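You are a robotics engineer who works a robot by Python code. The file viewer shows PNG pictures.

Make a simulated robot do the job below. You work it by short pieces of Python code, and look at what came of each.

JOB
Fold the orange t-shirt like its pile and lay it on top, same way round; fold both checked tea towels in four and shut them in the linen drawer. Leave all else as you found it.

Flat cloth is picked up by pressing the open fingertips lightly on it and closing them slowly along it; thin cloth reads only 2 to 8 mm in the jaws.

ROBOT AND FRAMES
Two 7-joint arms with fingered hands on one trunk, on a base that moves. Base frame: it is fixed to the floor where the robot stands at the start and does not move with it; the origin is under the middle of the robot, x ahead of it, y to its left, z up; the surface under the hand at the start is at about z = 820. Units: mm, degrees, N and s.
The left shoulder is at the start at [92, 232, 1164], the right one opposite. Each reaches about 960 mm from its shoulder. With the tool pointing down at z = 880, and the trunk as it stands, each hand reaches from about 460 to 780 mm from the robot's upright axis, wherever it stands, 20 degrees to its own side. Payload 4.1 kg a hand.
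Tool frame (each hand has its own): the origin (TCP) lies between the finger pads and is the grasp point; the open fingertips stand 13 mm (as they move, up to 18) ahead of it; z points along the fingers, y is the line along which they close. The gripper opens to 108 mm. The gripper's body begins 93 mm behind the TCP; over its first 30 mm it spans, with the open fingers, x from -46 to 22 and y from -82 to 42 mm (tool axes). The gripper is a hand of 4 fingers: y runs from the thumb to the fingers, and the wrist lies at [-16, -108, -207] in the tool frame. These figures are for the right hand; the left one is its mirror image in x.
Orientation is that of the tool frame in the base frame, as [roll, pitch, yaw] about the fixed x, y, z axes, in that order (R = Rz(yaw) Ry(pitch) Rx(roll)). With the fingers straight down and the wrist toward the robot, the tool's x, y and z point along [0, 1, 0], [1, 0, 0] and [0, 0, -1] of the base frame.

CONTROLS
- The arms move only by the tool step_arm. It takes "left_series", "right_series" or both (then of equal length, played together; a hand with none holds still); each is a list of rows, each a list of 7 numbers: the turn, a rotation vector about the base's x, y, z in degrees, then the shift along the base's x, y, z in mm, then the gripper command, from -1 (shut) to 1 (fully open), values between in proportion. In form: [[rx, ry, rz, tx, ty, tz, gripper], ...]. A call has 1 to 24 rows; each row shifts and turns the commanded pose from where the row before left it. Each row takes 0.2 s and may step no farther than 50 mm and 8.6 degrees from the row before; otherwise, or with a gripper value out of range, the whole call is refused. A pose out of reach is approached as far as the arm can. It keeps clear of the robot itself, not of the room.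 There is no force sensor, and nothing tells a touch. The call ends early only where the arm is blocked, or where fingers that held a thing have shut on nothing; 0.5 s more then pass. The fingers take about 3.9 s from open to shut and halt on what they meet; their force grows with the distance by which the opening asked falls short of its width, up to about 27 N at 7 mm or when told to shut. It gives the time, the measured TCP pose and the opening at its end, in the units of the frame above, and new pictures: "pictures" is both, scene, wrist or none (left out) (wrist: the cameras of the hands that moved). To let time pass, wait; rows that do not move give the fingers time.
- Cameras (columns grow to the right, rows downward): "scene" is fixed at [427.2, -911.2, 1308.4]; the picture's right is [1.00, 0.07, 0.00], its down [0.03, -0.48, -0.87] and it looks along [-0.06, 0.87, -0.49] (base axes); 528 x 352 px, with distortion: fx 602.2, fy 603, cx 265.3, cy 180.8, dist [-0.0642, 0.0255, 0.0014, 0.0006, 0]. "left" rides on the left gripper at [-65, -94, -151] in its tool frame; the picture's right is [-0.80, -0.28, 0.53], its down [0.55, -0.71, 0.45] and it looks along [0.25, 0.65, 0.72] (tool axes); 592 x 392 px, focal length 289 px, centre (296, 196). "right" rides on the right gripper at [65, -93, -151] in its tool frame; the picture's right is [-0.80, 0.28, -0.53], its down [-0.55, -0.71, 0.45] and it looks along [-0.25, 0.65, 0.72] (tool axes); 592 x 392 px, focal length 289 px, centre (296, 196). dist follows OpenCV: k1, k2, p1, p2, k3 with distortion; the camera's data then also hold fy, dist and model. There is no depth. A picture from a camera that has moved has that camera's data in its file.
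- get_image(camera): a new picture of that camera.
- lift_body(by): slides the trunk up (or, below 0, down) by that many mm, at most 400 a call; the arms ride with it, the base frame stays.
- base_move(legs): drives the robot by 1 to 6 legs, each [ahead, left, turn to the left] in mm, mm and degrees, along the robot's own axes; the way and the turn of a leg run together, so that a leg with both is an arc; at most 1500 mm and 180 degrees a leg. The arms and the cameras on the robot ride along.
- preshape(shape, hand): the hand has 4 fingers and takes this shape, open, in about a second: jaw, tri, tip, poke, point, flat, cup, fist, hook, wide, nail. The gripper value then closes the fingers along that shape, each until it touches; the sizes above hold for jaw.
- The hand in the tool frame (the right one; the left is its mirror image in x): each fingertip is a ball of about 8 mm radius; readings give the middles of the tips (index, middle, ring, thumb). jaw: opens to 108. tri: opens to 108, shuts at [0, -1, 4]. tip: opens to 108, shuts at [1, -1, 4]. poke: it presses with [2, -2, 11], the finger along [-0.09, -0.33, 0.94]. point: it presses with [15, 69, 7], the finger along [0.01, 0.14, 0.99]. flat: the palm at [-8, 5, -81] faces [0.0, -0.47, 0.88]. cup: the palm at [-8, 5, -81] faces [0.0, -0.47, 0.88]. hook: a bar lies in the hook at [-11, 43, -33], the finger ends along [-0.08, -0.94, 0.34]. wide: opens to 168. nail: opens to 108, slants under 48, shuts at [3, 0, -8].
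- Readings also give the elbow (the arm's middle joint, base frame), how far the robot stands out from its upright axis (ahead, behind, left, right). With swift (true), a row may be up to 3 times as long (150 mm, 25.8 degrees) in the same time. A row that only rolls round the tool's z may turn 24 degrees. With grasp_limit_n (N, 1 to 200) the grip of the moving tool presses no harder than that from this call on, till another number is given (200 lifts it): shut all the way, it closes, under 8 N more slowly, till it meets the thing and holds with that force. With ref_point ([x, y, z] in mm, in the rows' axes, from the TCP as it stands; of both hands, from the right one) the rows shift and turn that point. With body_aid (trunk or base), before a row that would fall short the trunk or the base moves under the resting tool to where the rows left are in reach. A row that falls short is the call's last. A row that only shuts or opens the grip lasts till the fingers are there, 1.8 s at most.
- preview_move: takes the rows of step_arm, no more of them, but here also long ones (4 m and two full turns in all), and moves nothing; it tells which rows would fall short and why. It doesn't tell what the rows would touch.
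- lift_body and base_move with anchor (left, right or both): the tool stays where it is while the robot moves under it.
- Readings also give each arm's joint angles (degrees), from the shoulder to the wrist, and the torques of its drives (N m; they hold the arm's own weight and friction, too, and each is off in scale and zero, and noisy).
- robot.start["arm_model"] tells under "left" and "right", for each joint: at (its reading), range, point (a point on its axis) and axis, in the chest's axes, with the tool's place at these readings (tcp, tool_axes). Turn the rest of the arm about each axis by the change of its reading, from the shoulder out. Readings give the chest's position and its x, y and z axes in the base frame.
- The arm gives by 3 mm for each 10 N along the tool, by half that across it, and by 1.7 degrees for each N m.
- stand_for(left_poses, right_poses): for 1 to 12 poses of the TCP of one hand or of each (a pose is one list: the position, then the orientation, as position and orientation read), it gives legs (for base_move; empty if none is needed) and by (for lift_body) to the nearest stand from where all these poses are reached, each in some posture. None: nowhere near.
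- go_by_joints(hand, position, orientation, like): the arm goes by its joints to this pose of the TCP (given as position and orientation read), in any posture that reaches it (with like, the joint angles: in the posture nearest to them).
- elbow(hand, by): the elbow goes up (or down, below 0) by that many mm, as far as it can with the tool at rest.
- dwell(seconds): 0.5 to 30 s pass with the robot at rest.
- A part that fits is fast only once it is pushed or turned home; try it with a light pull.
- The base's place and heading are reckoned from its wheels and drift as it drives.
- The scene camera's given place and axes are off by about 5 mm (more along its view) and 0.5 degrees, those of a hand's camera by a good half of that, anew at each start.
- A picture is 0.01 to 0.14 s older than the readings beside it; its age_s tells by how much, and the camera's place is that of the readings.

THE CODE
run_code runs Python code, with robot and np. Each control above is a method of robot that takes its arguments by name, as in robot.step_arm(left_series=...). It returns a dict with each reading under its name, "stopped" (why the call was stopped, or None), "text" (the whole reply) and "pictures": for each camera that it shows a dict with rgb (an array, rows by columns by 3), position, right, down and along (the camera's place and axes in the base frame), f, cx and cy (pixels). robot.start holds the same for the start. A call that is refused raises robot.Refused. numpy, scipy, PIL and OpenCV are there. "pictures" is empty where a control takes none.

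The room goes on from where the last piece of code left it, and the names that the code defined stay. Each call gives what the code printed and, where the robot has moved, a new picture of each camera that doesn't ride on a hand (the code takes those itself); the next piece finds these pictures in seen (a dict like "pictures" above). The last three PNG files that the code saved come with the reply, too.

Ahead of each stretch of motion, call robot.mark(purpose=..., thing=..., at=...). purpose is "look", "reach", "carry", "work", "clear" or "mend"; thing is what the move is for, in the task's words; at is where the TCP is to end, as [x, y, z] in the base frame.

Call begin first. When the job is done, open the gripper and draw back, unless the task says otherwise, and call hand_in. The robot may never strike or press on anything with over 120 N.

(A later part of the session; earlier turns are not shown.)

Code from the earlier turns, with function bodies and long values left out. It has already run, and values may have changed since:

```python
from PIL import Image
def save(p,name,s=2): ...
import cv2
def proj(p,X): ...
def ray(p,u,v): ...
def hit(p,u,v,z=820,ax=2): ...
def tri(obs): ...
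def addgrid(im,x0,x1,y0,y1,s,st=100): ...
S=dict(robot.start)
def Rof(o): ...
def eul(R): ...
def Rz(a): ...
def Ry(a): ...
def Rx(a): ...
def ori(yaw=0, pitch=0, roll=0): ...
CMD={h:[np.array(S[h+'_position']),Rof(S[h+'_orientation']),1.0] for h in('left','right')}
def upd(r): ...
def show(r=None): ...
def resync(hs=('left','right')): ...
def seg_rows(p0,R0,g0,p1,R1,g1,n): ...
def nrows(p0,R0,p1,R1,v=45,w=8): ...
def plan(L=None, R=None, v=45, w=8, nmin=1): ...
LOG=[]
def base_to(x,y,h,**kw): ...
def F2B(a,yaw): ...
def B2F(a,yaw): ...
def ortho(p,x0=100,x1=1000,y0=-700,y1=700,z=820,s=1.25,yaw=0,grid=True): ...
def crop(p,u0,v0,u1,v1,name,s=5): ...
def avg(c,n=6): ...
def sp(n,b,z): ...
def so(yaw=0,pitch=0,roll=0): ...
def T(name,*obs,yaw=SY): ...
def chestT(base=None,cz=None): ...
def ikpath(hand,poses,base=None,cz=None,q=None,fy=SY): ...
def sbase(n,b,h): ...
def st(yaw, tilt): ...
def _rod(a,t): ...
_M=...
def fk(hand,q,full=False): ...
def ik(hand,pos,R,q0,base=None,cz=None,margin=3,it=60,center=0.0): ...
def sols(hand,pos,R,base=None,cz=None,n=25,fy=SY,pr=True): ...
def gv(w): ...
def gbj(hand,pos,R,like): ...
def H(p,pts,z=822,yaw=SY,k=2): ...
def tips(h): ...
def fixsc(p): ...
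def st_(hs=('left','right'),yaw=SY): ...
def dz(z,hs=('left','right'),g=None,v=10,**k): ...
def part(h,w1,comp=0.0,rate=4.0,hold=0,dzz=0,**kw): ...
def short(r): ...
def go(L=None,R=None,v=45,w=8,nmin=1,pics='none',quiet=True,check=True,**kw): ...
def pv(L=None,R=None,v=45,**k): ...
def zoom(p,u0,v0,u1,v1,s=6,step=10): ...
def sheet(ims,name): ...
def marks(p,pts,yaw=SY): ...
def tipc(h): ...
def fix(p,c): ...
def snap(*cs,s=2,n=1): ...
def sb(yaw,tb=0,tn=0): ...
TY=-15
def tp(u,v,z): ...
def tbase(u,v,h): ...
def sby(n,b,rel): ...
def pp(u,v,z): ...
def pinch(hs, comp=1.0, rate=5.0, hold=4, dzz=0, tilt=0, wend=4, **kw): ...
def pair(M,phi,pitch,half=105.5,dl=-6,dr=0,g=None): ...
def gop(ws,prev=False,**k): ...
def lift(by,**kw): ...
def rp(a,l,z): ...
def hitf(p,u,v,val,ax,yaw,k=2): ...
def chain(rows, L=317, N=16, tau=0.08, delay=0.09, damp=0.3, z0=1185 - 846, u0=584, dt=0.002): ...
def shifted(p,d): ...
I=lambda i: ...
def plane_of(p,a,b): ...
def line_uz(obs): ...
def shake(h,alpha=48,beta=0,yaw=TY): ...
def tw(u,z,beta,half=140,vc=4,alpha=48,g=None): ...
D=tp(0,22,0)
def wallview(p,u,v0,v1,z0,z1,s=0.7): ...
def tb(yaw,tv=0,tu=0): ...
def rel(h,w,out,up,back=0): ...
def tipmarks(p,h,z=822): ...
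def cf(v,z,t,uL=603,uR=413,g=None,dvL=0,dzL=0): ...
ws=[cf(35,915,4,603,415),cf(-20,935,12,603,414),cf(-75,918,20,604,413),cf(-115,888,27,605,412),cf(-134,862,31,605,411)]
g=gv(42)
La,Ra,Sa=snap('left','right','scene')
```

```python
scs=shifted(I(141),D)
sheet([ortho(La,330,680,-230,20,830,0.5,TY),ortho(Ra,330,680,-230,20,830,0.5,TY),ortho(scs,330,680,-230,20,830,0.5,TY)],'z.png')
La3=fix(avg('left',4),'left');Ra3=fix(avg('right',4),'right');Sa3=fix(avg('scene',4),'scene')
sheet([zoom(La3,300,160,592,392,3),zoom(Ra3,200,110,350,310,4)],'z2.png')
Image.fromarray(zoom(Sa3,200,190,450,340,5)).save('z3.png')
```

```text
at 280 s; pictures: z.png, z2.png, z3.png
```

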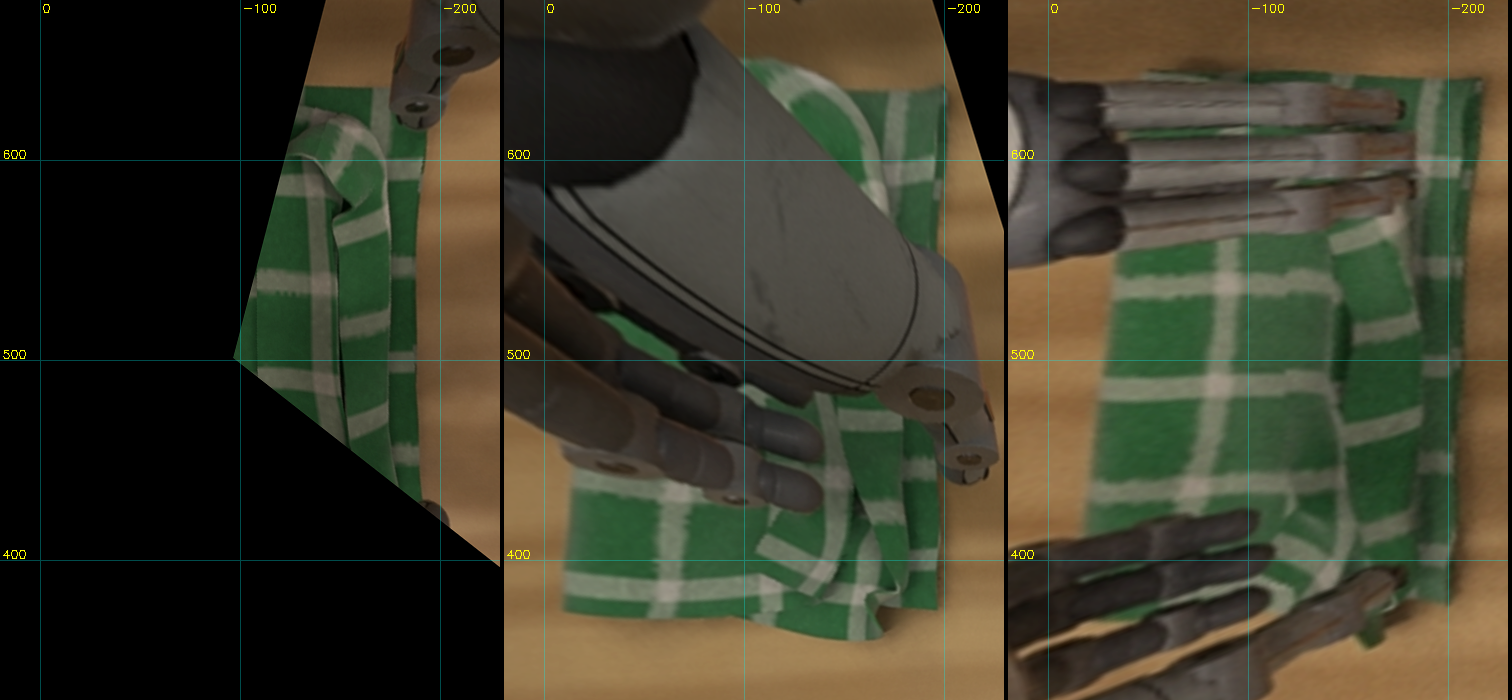

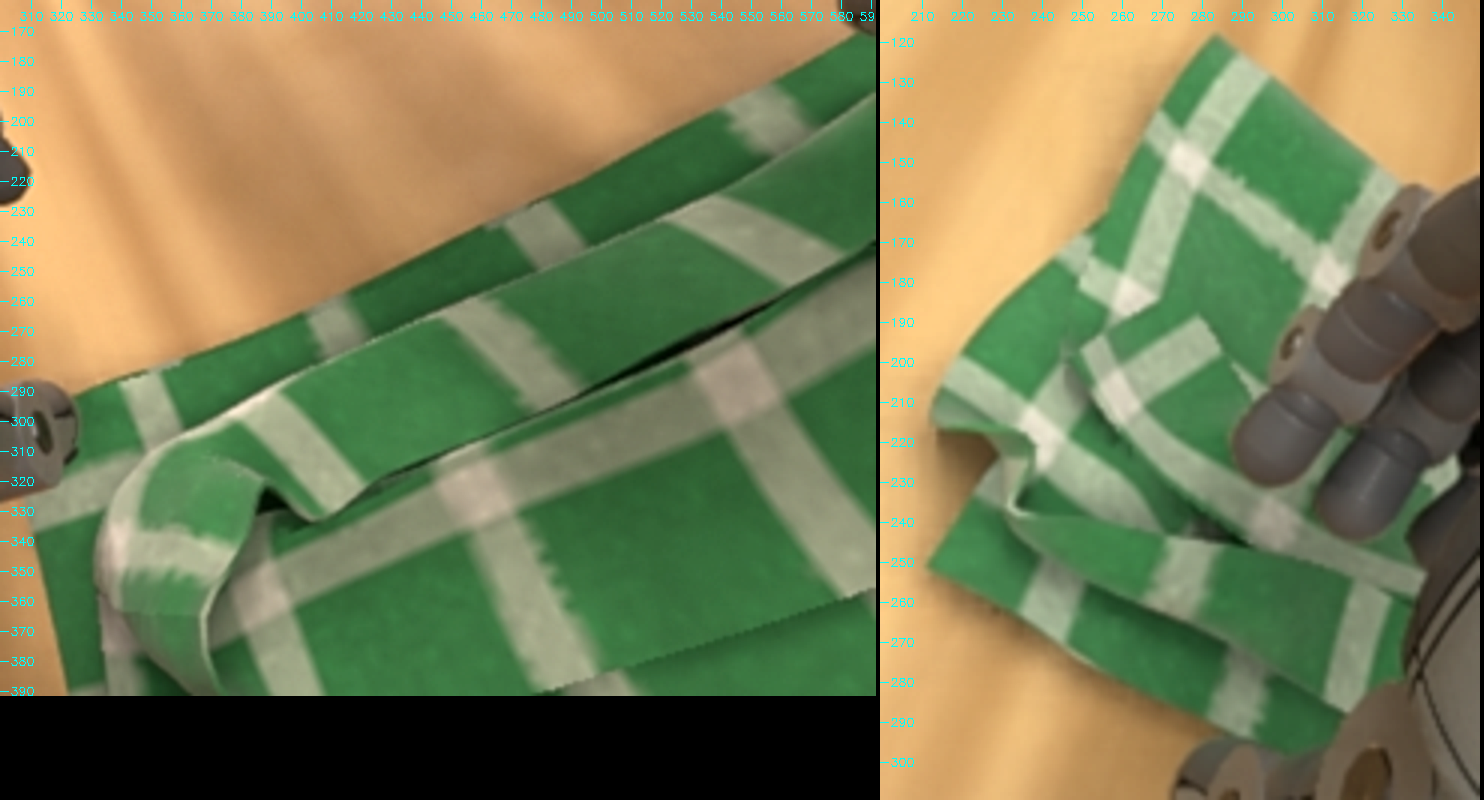

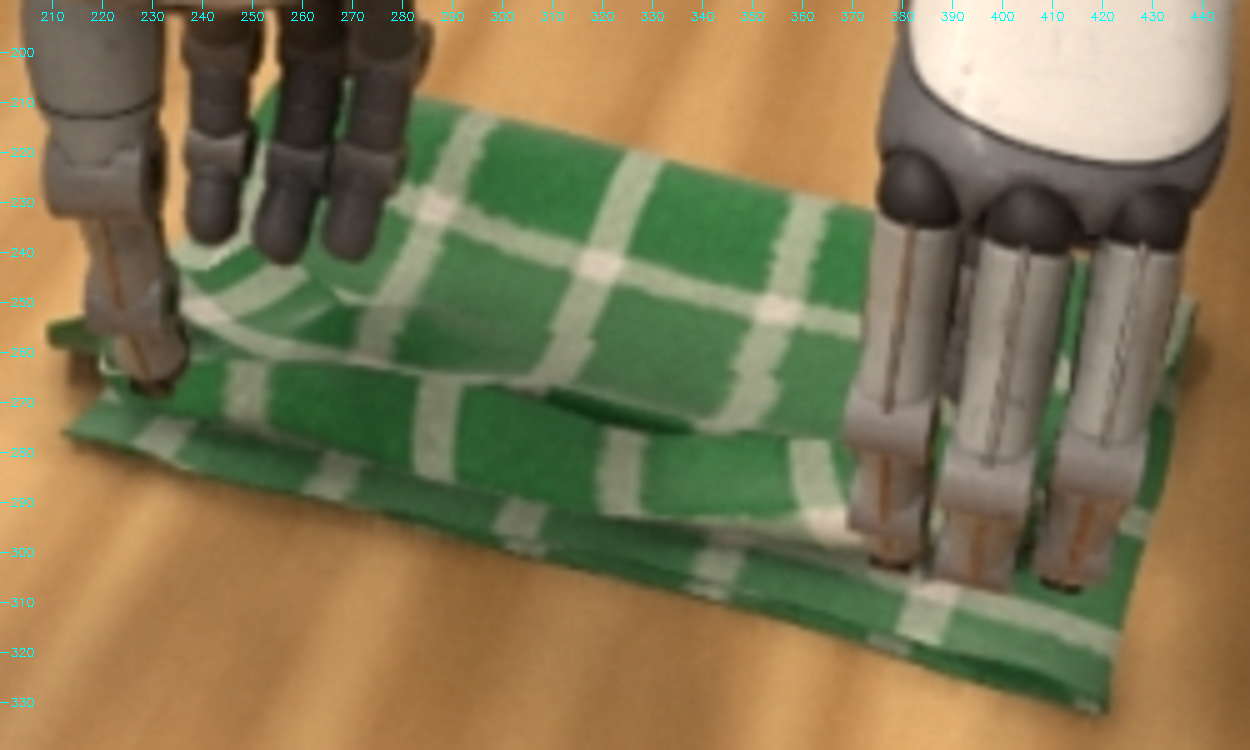

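```python
robot.mark(purpose='mend',thing='green checked tea towel',at=[float(x) for x in tp(445,-205,840)])
g=gv(24)
go(L=[(tp(565,-140,868),tb(-88,0),g),(tp(562,-137,836.1),None,g)],R=[(tp(443,-143,868),tb(89,3),g),(tp(445,-140,836),None,g)],v=[20,8])
for h in ('left','right'): print(h,np.round([B2F(t,TY) for t in tips(h)],1))
La,Ra=snap('left','right')
go(L=[(tp(562,-180,836.1),None,g)],R=[(tp(445,-183,836),None,g)],v=8)
for h in ('left','right'): print(h,np.round([B2F(t,TY) for t in tips(h)],1))
La,Ra,Sa=snap('left','right','scene')
```

```text
left [[ 553.8 -156.   833.2]
 [ 573.3 -155.6  832.9]
 [ 589.6 -156.5  837. ]
 [ 563.1 -115.3  833.7]]
right [[ 435.5 -119.4  833.3]
 [ 454.  -119.8  834.1]
 [ 471.1 -120.   837.4]
 [ 444.  -159.1  833.1]]
LOG 142 left
LOG 143 right
left [[ 553.2 -198.1  832.1]
 [ 572.3 -197.7  832.2]
 [ 589.  -199.3  836.7]
 [ 562.5 -158.5  833.4]]
right [[ 435.  -162.5  833.3]
 [ 453.5 -162.8  834.1]
 [ 470.6 -163.   837.4]
 [ 443.5 -202.2  833.1]]
LOG 144 left
LOG 145 right
LOG 146 scene
at 284 s; pictures: scene, left.png, right.png, scene.png
```

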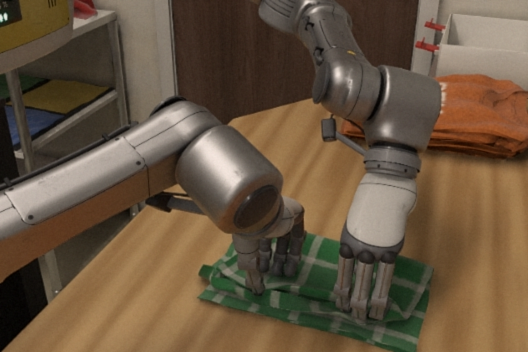

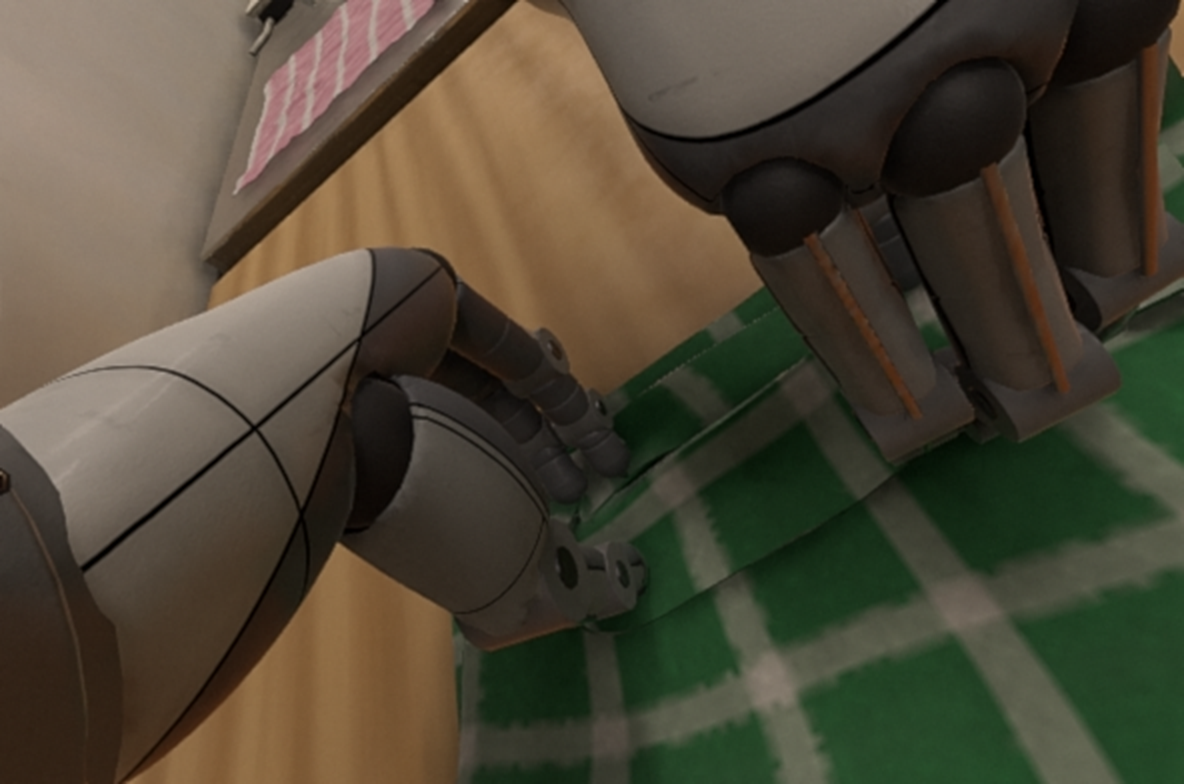

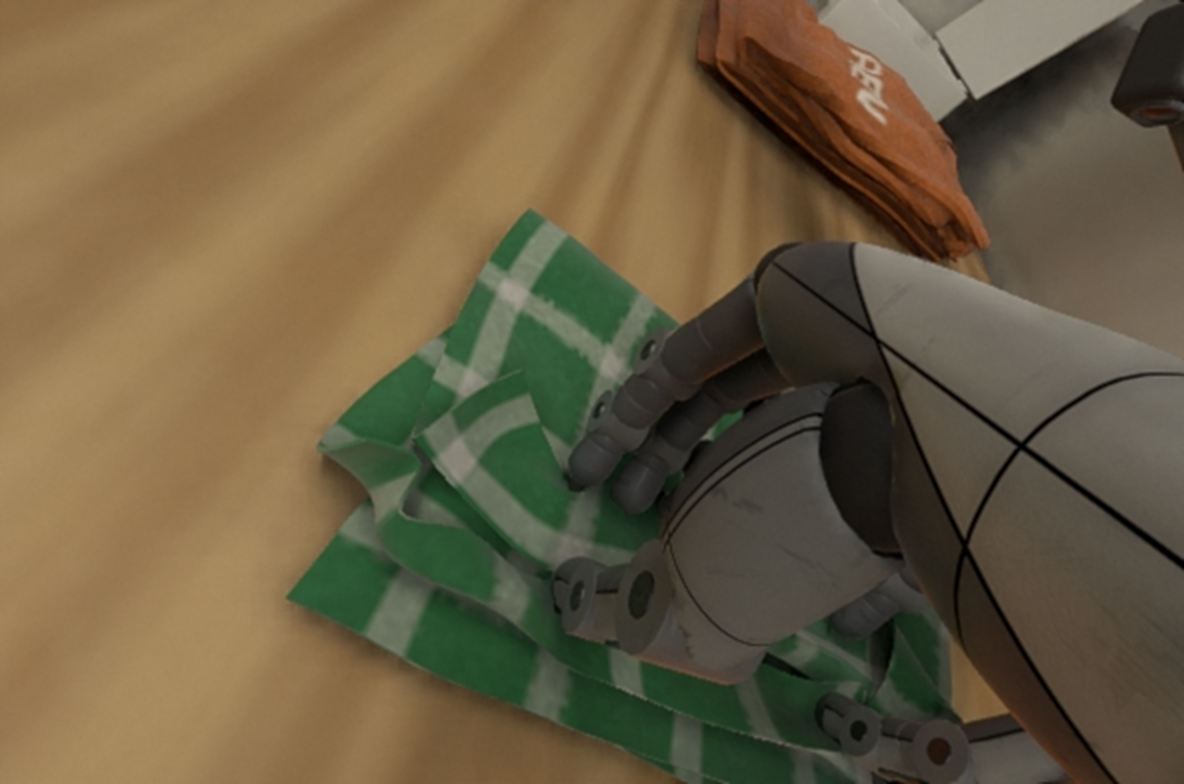

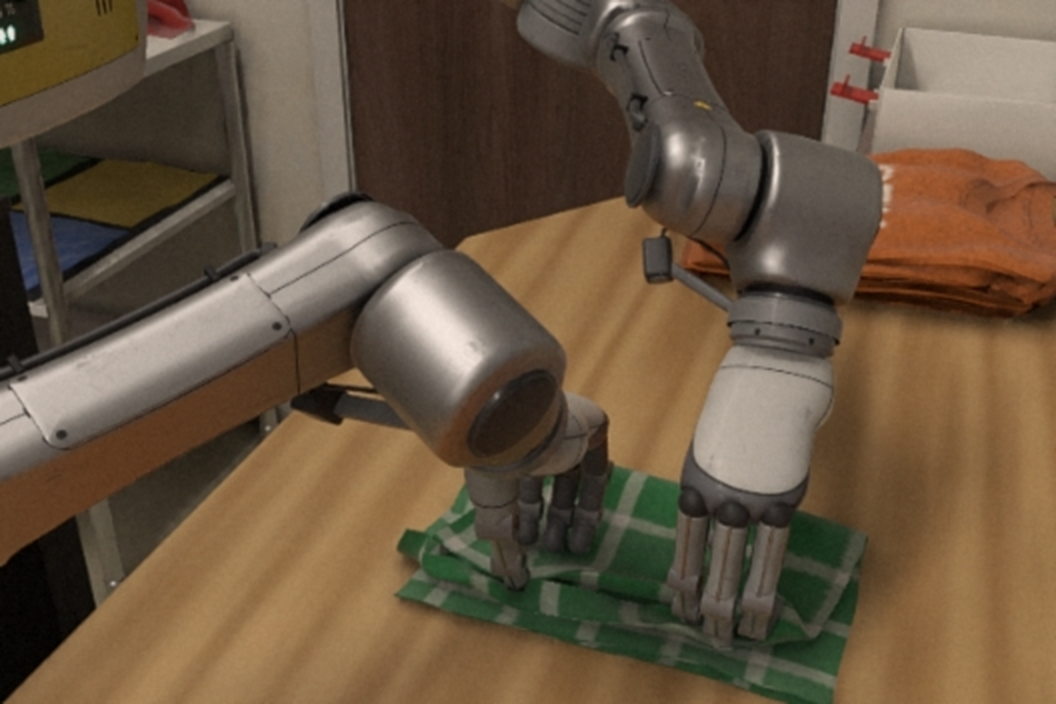

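```python
def spread(w1,comp,rate=4.0,dzz=0,hold=0,**kw):
    hs=list(comp); w0={h:(CMD[h][2]+1)*54 for h in hs}; n=int(np.ceil(max(abs(w1-w0[h]) for h in hs)/rate)); rows={}
    for h in hs:
        y=CMD[h][1].apply([0,1,0]); y[2]=0; y/=np.linalg.norm(y); d=y*comp[h]*(w0[h]-w1)/2+[0,0,dzz[h] if isinstance(dzz,dict) else dzz]
        rows[h]=[[0,0,0,*map(float,d/n),gv(w0[h]+(w1-w0[h])*(i+1)/n)] for i in range(n)]+[[0,0,0,0,0,0,gv(w1)]]*hold
        CMD[h][0]=CMD[h][0]+d; CMD[h][2]=gv(w1)
    r=upd(robot.step_arm(**{h+'_series':rows[h] for h in hs},**kw))
    if r['stopped'] or short(r): print('STOPPED',r['stopped'],short(r))
def ptips(hs=('left','right')):
    for h in hs: print(h,S[h+'_grip_width'],np.round([B2F(t,TY) for t in tips(h)],1).tolist())
spread(62,{'left':-1,'right':1})
ptips()
La,Ra,Sa=snap('left','right','scene')
```

```text
left 53.9 [[555.0, -234.5, 832.2], [574.7, -235.4, 832.8], [591.1, -233.0, 836.1], [563.4, -170.9, 834.5]]
right 64.2 [[434.3, -161.8, 835.2], [454.2, -163.9, 835.3], [471.3, -162.0, 839.2], [446.0, -243.3, 832.0]]
LOG 147 left
LOG 148 right
LOG 149 scene
at 287 s; pictures: scene, left.png, right.png, scene.png
```

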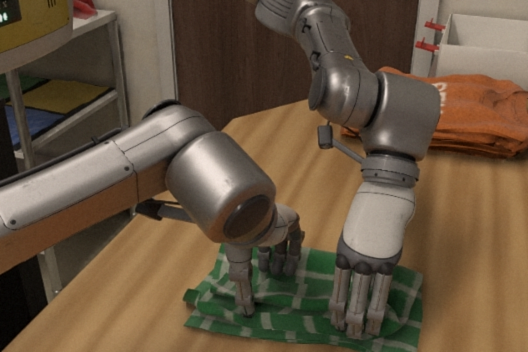

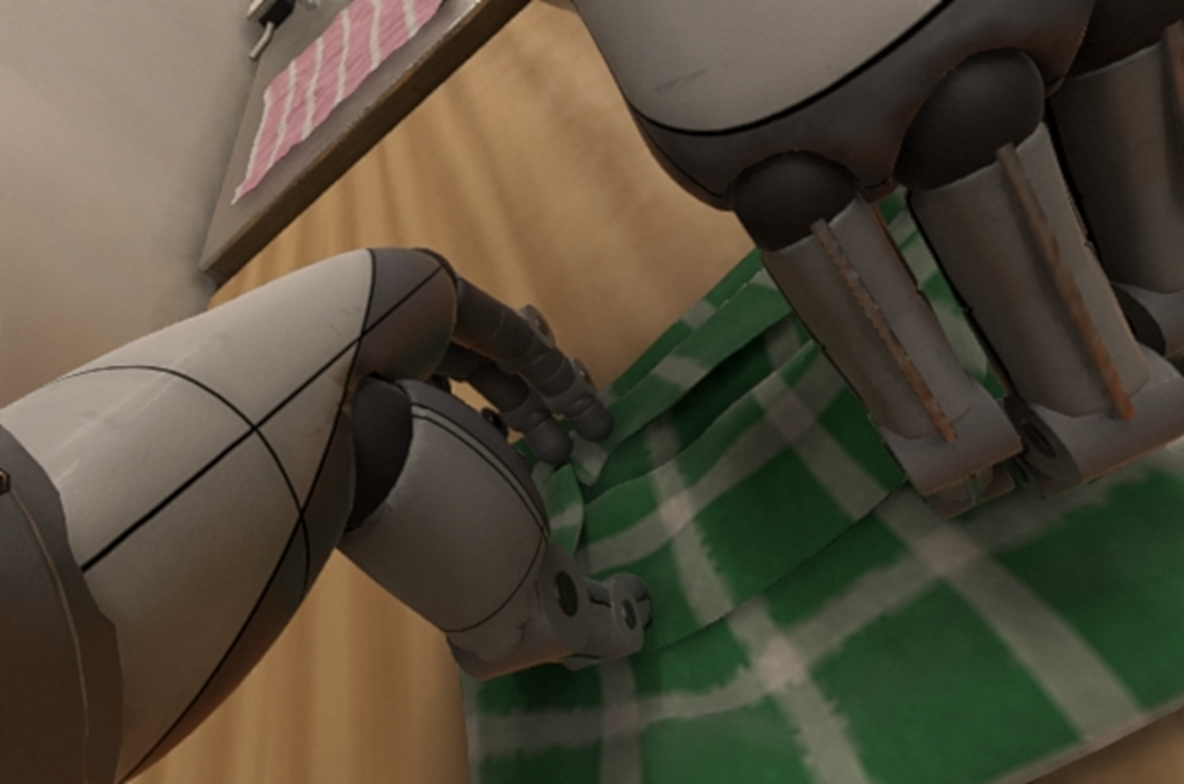

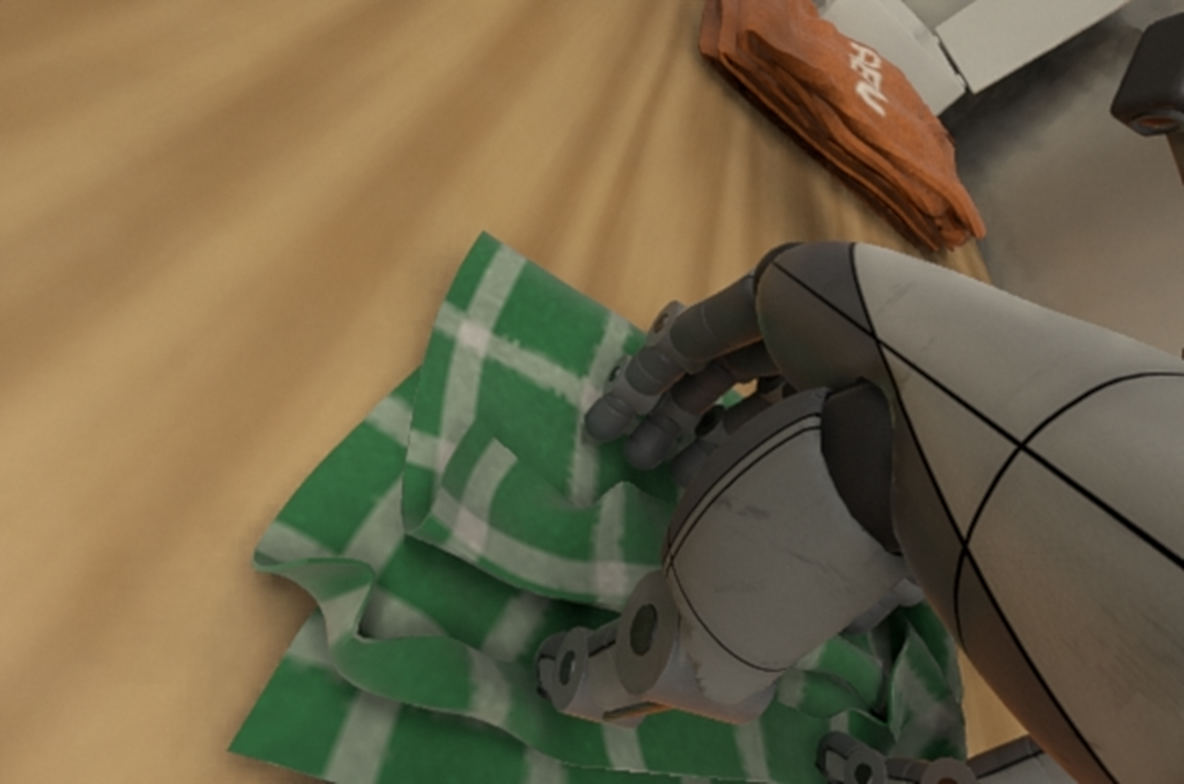

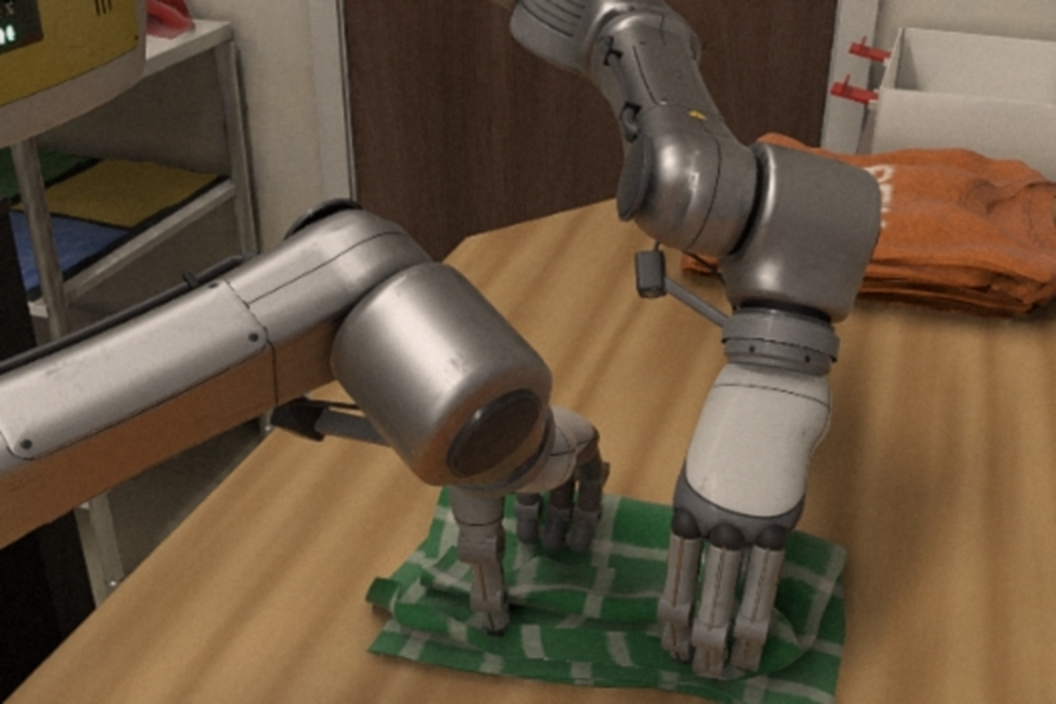

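```python
robot.mark(purpose='clear',thing='green checked tea towel',at=[float(x) for x in tp(470,-200,930)])
go(L=[(CMD['left'][0]+[0,0,30],None,None),(tp(570,-150,935),tb(-70),gv(50))],R=[(CMD['right'][0]+[0,0,30],None,None),(tp(455,-250,935),tb(70),gv(50))],v=[15,30])
La,Ra,Sa=snap('left','right','scene')
sc=shifted(I(135),D)
for px in [(0,335),(55,445),(75,600),(95,600),(140,100),(145,20),(0,150)]:
    print(px,[hitf(sc,*px,v,1,TY).tolist() for v in (-70,-140,-200)])
# floor mosaic
x0,x1,y0,y1,s=-1100,400,-1300,700,2.5
acc=np.zeros((600,800,3),np.uint8); idx=[]
for i,(c,p) in enumerate(LOG):
    uv=proj(p,np.array([tp(-600,-450,0),tp(-450,-700,0)]))
    ok=np.isfinite(uv).all(1)&(uv>0).all(1)&(uv[:,0]<592)&(uv[:,1]<392)
    if ok.any(): idx.append((i,c,np.round(uv).tolist()))
print(idx)
```

```text
LOG 150 left
LOG 151 right
LOG 152 scene
(0, 335) [[-67.0, -70.0, 844.0], [7.0, -140.0, 892.0], [70.0, -200.0, 933.0]]
(55, 445) [[-35.0, -70.0, 742.0], [36.0, -140.0, 800.0], [96.0, -200.0, 850.0]]
(75, 600) [[-56.0, -70.0, 563.0], [17.0, -140.0, 640.0], [79.0, -200.0, 706.0]]
(95, 600) [[-31.0, -70.0, 570.0], [39.0, -140.0, 646.0], [99.0, -200.0, 712.0]]
(140, 100) [[114.0, -70.0, 1061.0], [169.0, -140.0, 1086.0], [217.0, -200.0, 1108.0]]
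(145, 20) [[128.0, -70.0, 1118.0], [182.0, -140.0, 1137.0], [228.0, -200.0, 1154.0]]
(0, 150) [[-22.0, -70.0, 1010.0], [47.0, -140.0, 1041.0], [106.0, -200.0, 1067.0]]
[(8, 'left', [[690.0, 54.0], [576.0, 45.0]]), (11, 'left', [[716.0, 33.0], [587.0, 27.0]]), (13, 'left', [[725.0, 23.0], [591.0, 19.0]]), (17, 'left', [[482.0, 170.0], [429.0, 138.0]]), (20, 'left', [[480.0, 165.0], [428.0, 134.0]]), (26, 'left', [[602.0, 20.0], [504.0, 31.0]]), (28, 'left', [[602.0, 9.0], [503.0, 25.0]]), (31, 'left', [[602.0, 8.0], [503.0, 25.0]]), (34, 'left', [[613.0, -28.0], [505.0, 0.0]]), (36, 'left', [[613.0, -28.0], [505.0, 0.0]]), (41, 'left', [[482.0, 135.0], [421.0, 118.0]]), (58, 'left', [[596.0, 18.0], [500.0, 30.0]]), (60, 'left', [[609.0, 20.0], [509.0, 32.0]]), (62, 'left', [[671.0, 96.0], [553.0, 92.0]]), (119, 'right', [[589.0, 306.0], [602.0, 223.0]])]
at 288 s; pictures: scene, left.png, right.png, scene.png
```

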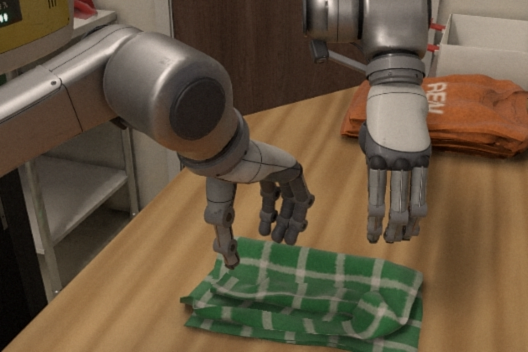

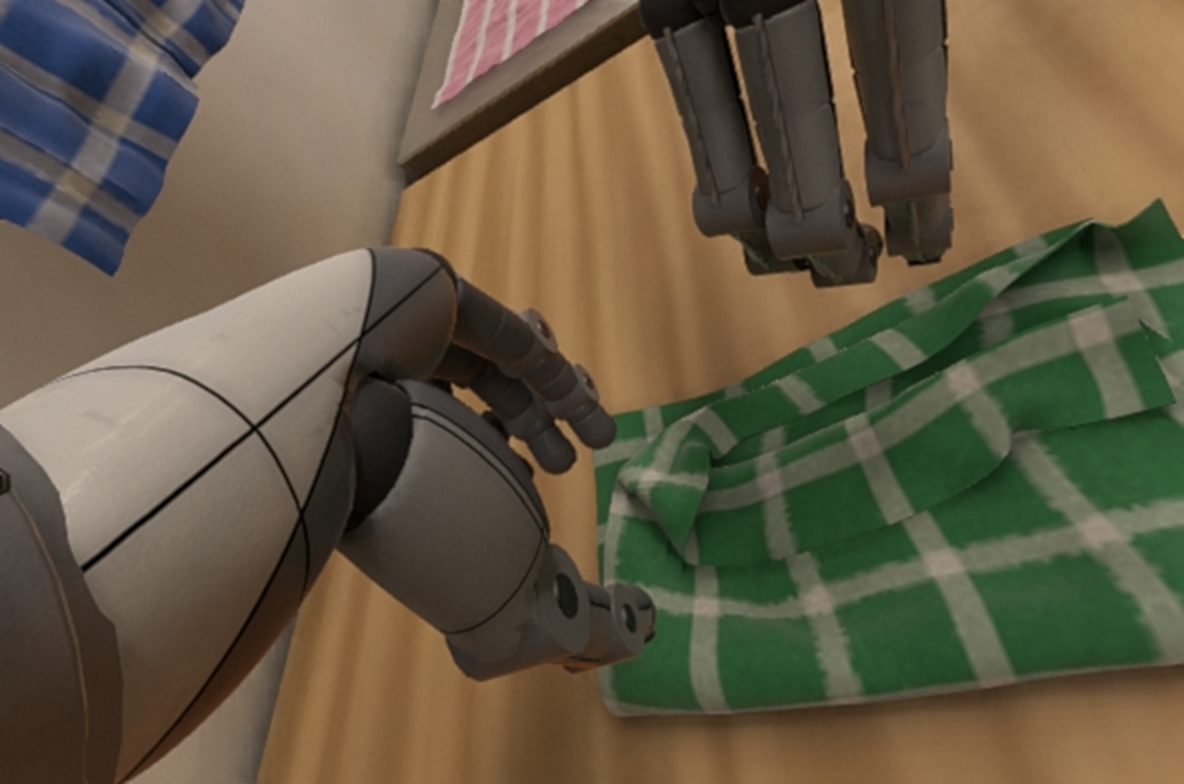

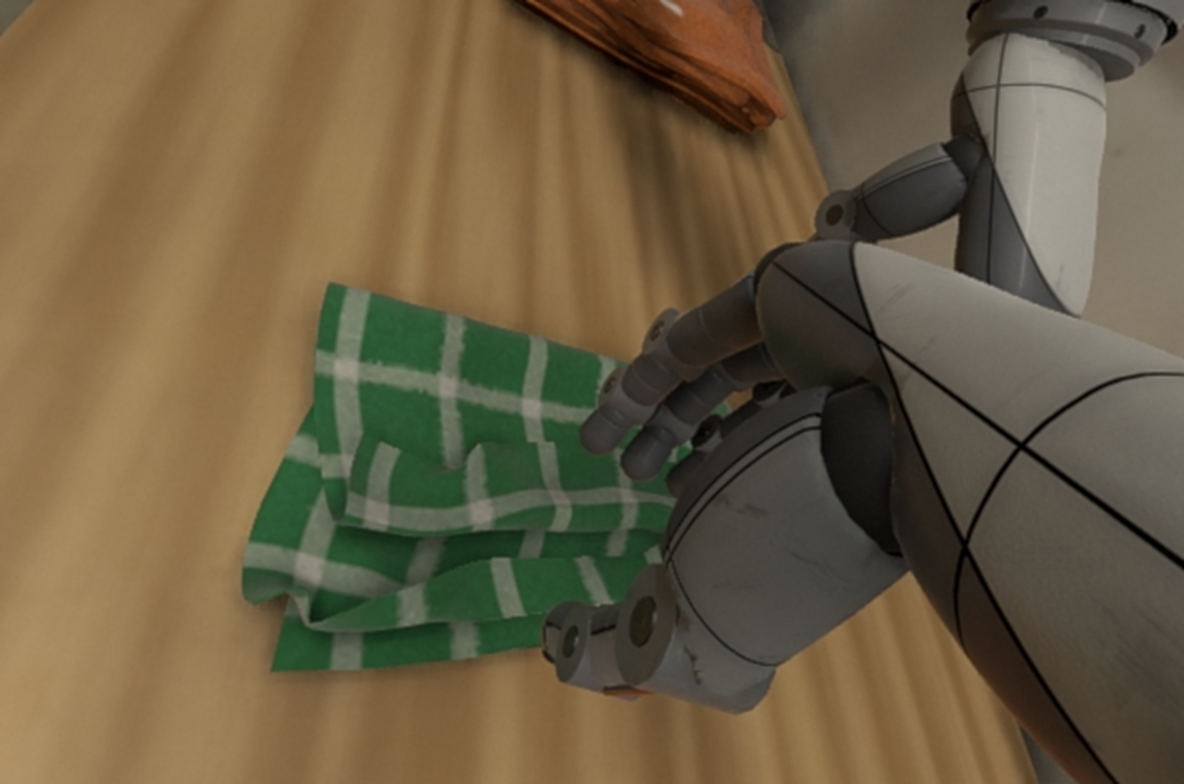

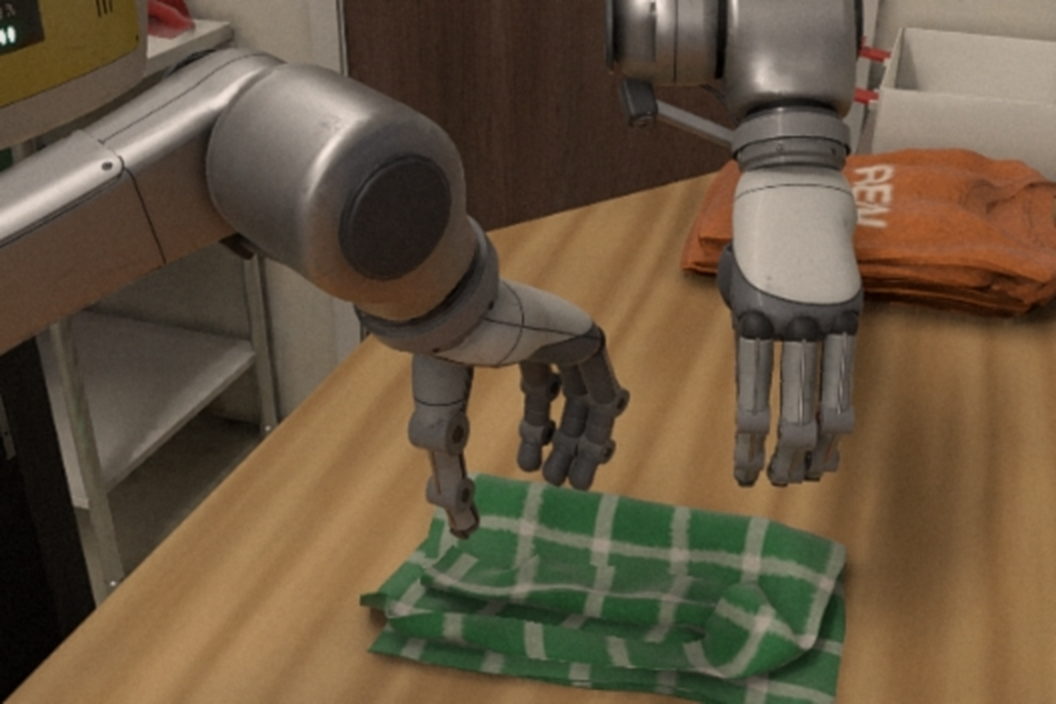

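```python
ims=[ortho(I(i),-1100,400,-1300,300,0,2.5,TY) for i in (17,41,26)]
sheet(ims,'z.png')
sheet([cv2.resize(I(i)['rgb'],None,fx=1.5,fy=1.5) for i in (17,41)],'z2.png')
sheet([ortho(La,330,680,-330,-40,828,0.5,TY),ortho(Ra,330,680,-330,-40,828,0.5,TY)],'z3.png')
```

```text
at 288 s; pictures: z.png, z2.png, z3.png
```

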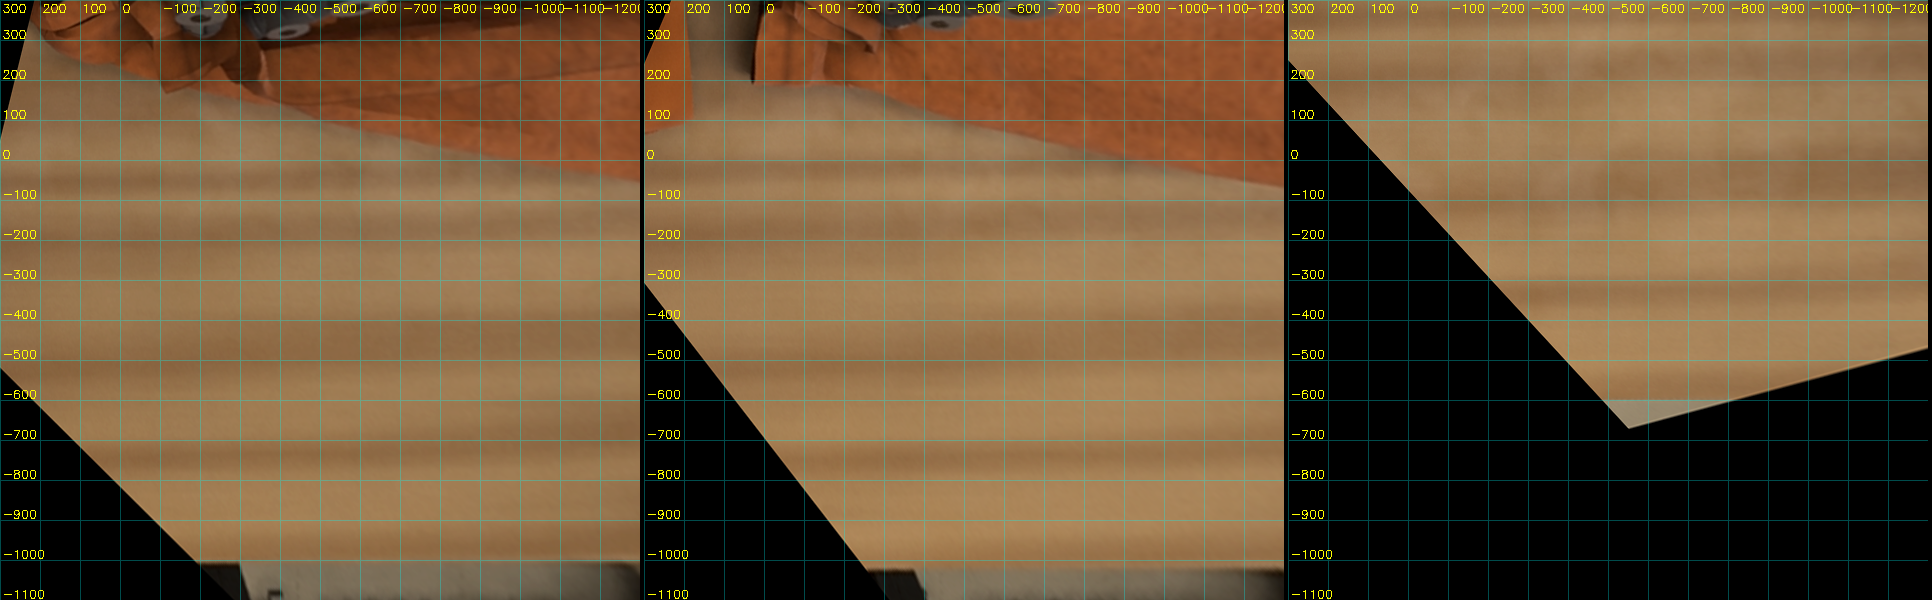

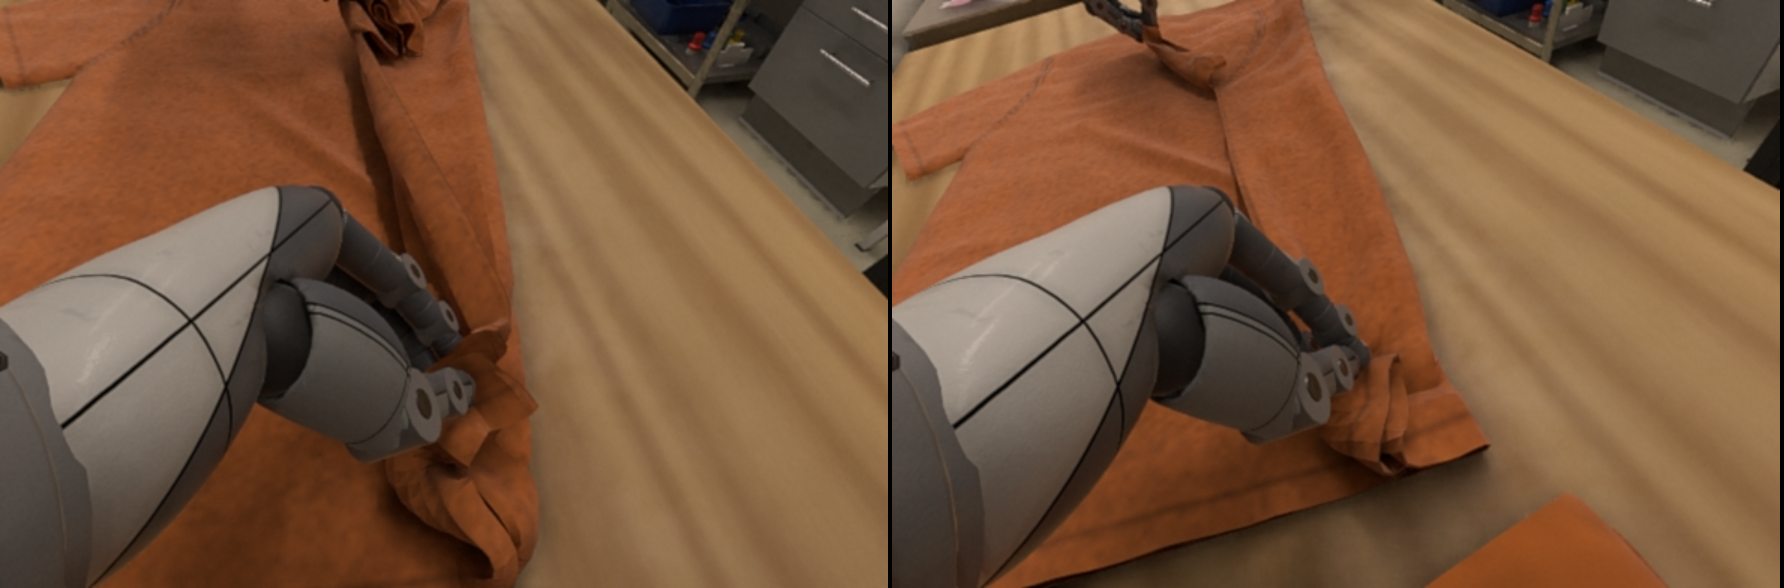

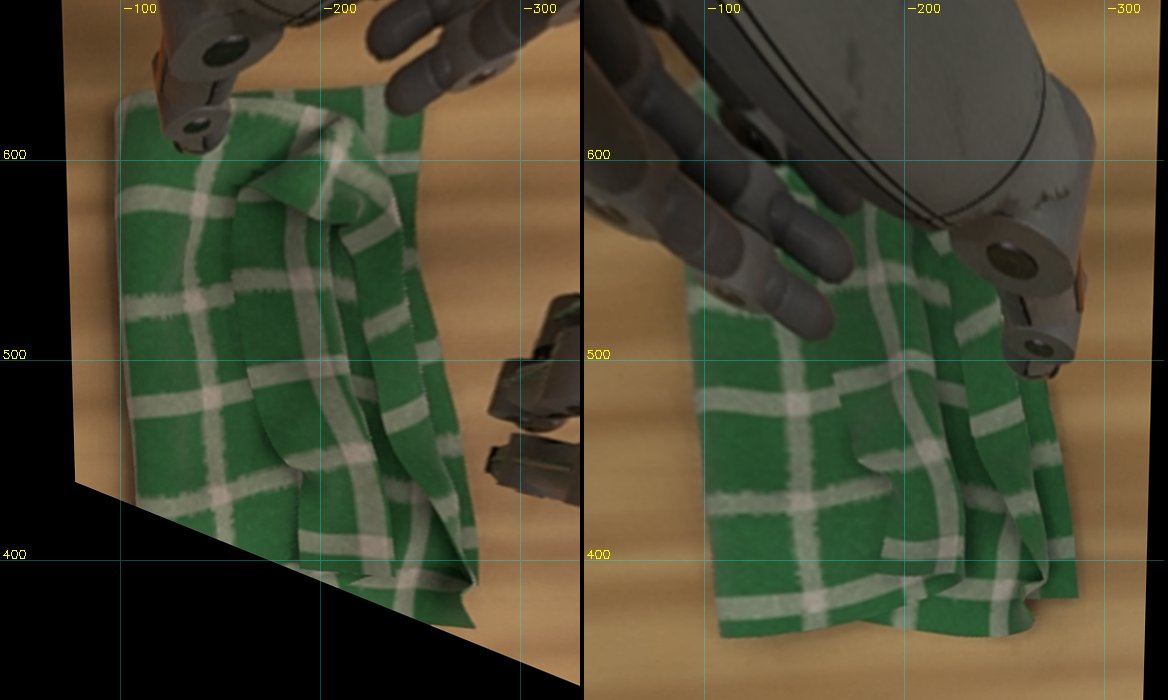

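```python
H(I(17),[(845,218),(738,120),(858,250)],z=0,yaw=TY,k=1.5)
H(I(41),[(843,135),(706,72),(650,68)],z=0,yaw=TY,k=1.5)
print(_M['right']['rg'].tolist(),_M['left']['rg'].tolist())
def ikp(h,poses,b,cz,q=None,pr=True):
    q=np.array(S[h+'_joint angles']) if q is None else np.array(q,float); out=[]
    for p_,R_ in poses:
        q,e,a,el=ik(h,p_,R_,q,b,cz,center=0.0); out.append((np.round(q).astype(int).tolist(),round(e,1),round(a,1),np.round(B2F(el,TY)).astype(int).tolist()))
    return out
def show_ik(h,poses,b,cz,q=None):
    for (p_,_),o in zip(poses,ikp(h,poses,b,cz,q)): print(' ',h,np.round(B2F(p_,TY)).astype(int).tolist(),*o)
for bu,bv,cz in ((-400,-70,1221),(-450,-70,1221),(-500,-70,1221),(-450,-70,1100)):
  for pit in (45,):
    print('base',bu,bv,cz,pit)
    show_ik('right',[(tp(bu+600,-300,900),tb(30))]+[(tp(u,-264,712),ori(TY,pit)) for u in (168,68,-32,-132,-182)],tbase(bu,bv,TY),cz)
```

```text
[(-1139, -513), (-1113, -1098), (-1069, -378)]
[(-1161, -514), (-1127, -1109), (-976, -1277)]
[[-66.0, 170.0], [-23.0, 147.0], [-147.0, 147.0], [2.0, 144.0], [-164.0, 164.0], [-115.0, 115.0], [-172.0, 172.0]] [[-66.0, 170.0], [-23.0, 147.0], [-147.0, 147.0], [2.0, 144.0], [-164.0, 164.0], [-115.0, 115.0], [-172.0, 172.0]]
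base -400 -70 1221 45
  right [200, -300, 900] [31, 55, -38, 122, 46, -68, 30] 0.2 0.0 [-134, -595, 1040]
  right [168, -264, 712] [-12, -19, 8, 88, -69, 13, 50] 0.1 0.0 [-367, -192, 853]
  right [68, -264, 712] [-28, -20, 2, 97, -64, 18, 45] 0.0 0.0 [-454, -172, 880]
  right [-32, -264, 712] [-44, -20, -3, 104, -55, 25, 36] 0.0 0.0 [-530, -156, 923]
  right [-132, -264, 712] [-58, -20, -5, 105, -49, 36, 30] 0.0 0.0 [-585, -139, 977]
  right [-182, -264, 712] [-63, -20, -3, 104, -47, 43, 29] 3.4 0.5 [-602, -132, 1000]
base -450 -70 1221 45
  right [150, -300, 900] [31, 55, -38, 122, 46, -68, 30] 0.2 0.0 [-184, -595, 1040]
  right [168, -264, 712] [-4, -17, 10, 81, -67, 11, 49] 0.1 0.0 [-371, -200, 849]
  right [68, -264, 712] [-20, -20, 5, 93, -68, 16, 49] 0.0 0.0 [-461, -180, 864]
  right [-32, -264, 712] [-36, -20, -1, 101, -60, 21, 41] 0.1 0.0 [-544, -165, 899]
  right [-132, -264, 712] [-51, -20, -5, 105, -51, 29, 32] 0.0 0.0 [-612, -150, 950]
  right [-182, -264, 712] [-58, -20, -5, 105, -49, 36, 30] 0.0 0.0 [-635, -139, 977]
base -500 -70 1221 45
  right [100, -300, 900] [31, 55, -38, 122, 46, -68, 30] 0.2 0.0 [-234, -595, 1040]
  right [168, -264, 712] [4, -17, 14, 74, -65, 10, 45] 0.1 0.0 [-370, -203, 852]
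  right [68, -264, 712] [-12, -18, 7, 88, -68, 13, 50] 0.0 0.0 [-468, -193, 853]
  right [-32, -264, 712] [-28, -20, 2, 97, -64, 18, 45] 0.0 0.0 [-554, -172, 880]
  right [-132, -264, 712] [-44, -20, -3, 104, -55, 25, 36] 0.0 0.0 [-630, -156, 923]
  right [-182, -264, 712] [-51, -20, -4, 105, -52, 30, 33] 0.1 0.1 [-660, -147, 950]
base -450 -70 1100 45
  right [150, -300, 900] [42, 62, -34, 127, 60, -76, 34] 0.0 0.0 [-151, -609, 993]
  right [168, -264, 712] [-1, 19, -28, 104, -52, -33, 70] 0.0 0.0 [-353, -419, 729]
  right [68, -264, 712] [-15, 19, -30, 115, -60, -32, 72] 0.0 0.0 [-453, -420, 736]
  right [-32, -264, 712] [-31, 18, -28, 122, -76, -25, 81] 0.0 0.0 [-563, -403, 771]
  right [-132, -264, 712] [-47, 24, -27, 126, -105, -23, 111] 0.1 0.0 [-650, -421, 841]
  right [-182, -264, 712] [-51, 31, -31, 127, -113, -31, 121] 0.1 0.0 [-670, -455, 881]
at 288 s; pictures: none, as the robot has not moved
```

```python
for bu,bv,hd,cz in ((-220,-150,0,1100),(-220,-100,-12,1100),(-220,-100,-12,1221),(-250,-100,-15,1100)):
    b=tbase(bu,bv,TY+hd); print('base',bu,bv,hd,cz)
    show_ik('left',[(tp(590,-115,833),tb(-86,0)),(tp(590,-115,833),tb(-75,0)),(tp(590,-150,1030),tb(-86,0))],b,cz)
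    show_ik('right',[(tp(395,-120,833),tb(89,0))],b,cz)
print('lay, spine along u')
for bu,bv,hd,cz in ((-480,-150,0,1100),(-420,-150,0,1100)):
    b=tbase(bu,bv,TY+hd); print('base',bu,bv,hd,cz)
    show_ik('left',[(tp(140,-180,1030),tb(-86,0)),(tp(140,-180,830),tb(-86,0)),(tp(140,-20,670),tb(-86,-25))],b,cz)
    show_ik('right',[(tp(-55,-180,1030),tb(89,0)),(tp(-55,-180,830),tb(89,0)),(tp(-55,-20,670),tb(89,-25))],b,cz)
```

```text
base -220 -150 0 1100
  left [590, -115, 833] [83, 12, -41, 21, 91, -78, -68] 2.7 0.6 [254, 37, 1075]
  left [590, -115, 833] [89, 7, -47, 5, 97, -72, -67] 4.6 1.0 [248, -8, 1101]
  left [590, -150, 1030] [95, 16, -38, 28, 91, -88, -54] 14.8 0.8 [253, 37, 1167]
  right [395, -120, 833] [60, 31, -50, 100, 81, -72, -19] 0.1 0.0 [211, -499, 966]
base -220 -100 -12 1100
  left [590, -115, 833] [74, 37, -59, 57, 104, -66, -47] 0.0 0.0 [298, 160, 1058]
  left [590, -115, 833] [73, 41, -63, 67, 98, -58, -30] 0.1 0.0 [294, 187, 1059]
  left [590, -150, 1030] [91, 36, -57, 50, 108, -79, -41] 0.0 0.0 [302, 118, 1168]
  right [395, -120, 833] [66, 21, -52, 89, 86, -74, -30] 0.0 0.0 [165, -463, 980]
base -220 -100 -12 1221
  left [590, -115, 833] [68, 29, -60, 43, 104, -61, -59] 0.2 0.0 [289, 120, 1122]
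  left [590, -115, 833] [66, 34, -65, 56, 99, -51, -40] 0.0 0.0 [286, 157, 1121]
  left [590, -150, 1030] [81, 36, -61, 56, 106, -69, -43] 0.0 0.0 [304, 136, 1225]
  right [395, -120, 833] [59, 17, -58, 81, 81, -66, -38] 0.1 0.0 [144, -447, 1043]
base -250 -100 -15 1100
  left [590, -115, 833] [75, 37, -58, 47, 106, -69, -53] 0.1 0.0 [282, 127, 1064]
  left [590, -115, 833] [73, 42, -62, 59, 101, -60, -36] 0.2 0.0 [278, 162, 1062]
  left [590, -150, 1030] [93, 34, -56, 36, 108, -82, -48] 0.2 0.0 [281, 75, 1177]
  right [395, -120, 833] [71, 14, -53, 76, 88, -74, -37] 0.0 0.0 [137, -434, 997]
lay, spine along u
base -480 -150 0 1100
  left [140, -180, 1030] [86, 41, -56, 98, 103, -70, -11] 0.1 0.0 [-25, 212, 1147]
  left [140, -180, 830] [71, 38, -66, 100, 88, -57, -14] 0.0 0.0 [-34, 220, 1036]
  left [140, -20, 670] [42, 46, -50, 83, 121, -52, -72] 0.0 0.0 [-143, 314, 916]
  right [-55, -180, 1030] [66, 45, -29, 138, 99, -85, 14] 0.0 0.0 [-59, -575, 1048]
  right [-55, -180, 830] [43, 42, -46, 140, 70, -78, 1] 0.0 0.0 [-133, -592, 905]
  right [-55, -20, 670] [53, 9, -74, 104, 51, -87, 8] 0.0 0.0 [-86, -369, 869]
base -420 -150 0 1100
  left [140, -180, 1030] [84, 45, -54, 111, 100, -69, -1] 0.3 0.0 [26, 237, 1143]
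  left [140, -180, 830] [68, 41, -67, 113, 81, -56, -4] 0.0 0.0 [14, 245, 1029]
  left [140, -20, 670] [39, 53, -55, 97, 120, -43, -69] 0.1 0.0 [-115, 353, 927]
  right [-55, -180, 1030] [60, 22, -12, 141, 100, -112, 25] 19.0 4.1 [17, -460, 956]
  right [-55, -180, 830] [26, 14, -28, 141, 64, -112, -7] 24.8 4.3 [-145, -453, 772]
  right [-55, -20, 670] [31, -2, -64, 108, 31, -106, -2] 0.0 0.0 [-140, -330, 774]
at 288 s; pictures: none, as the robot has not moved
```

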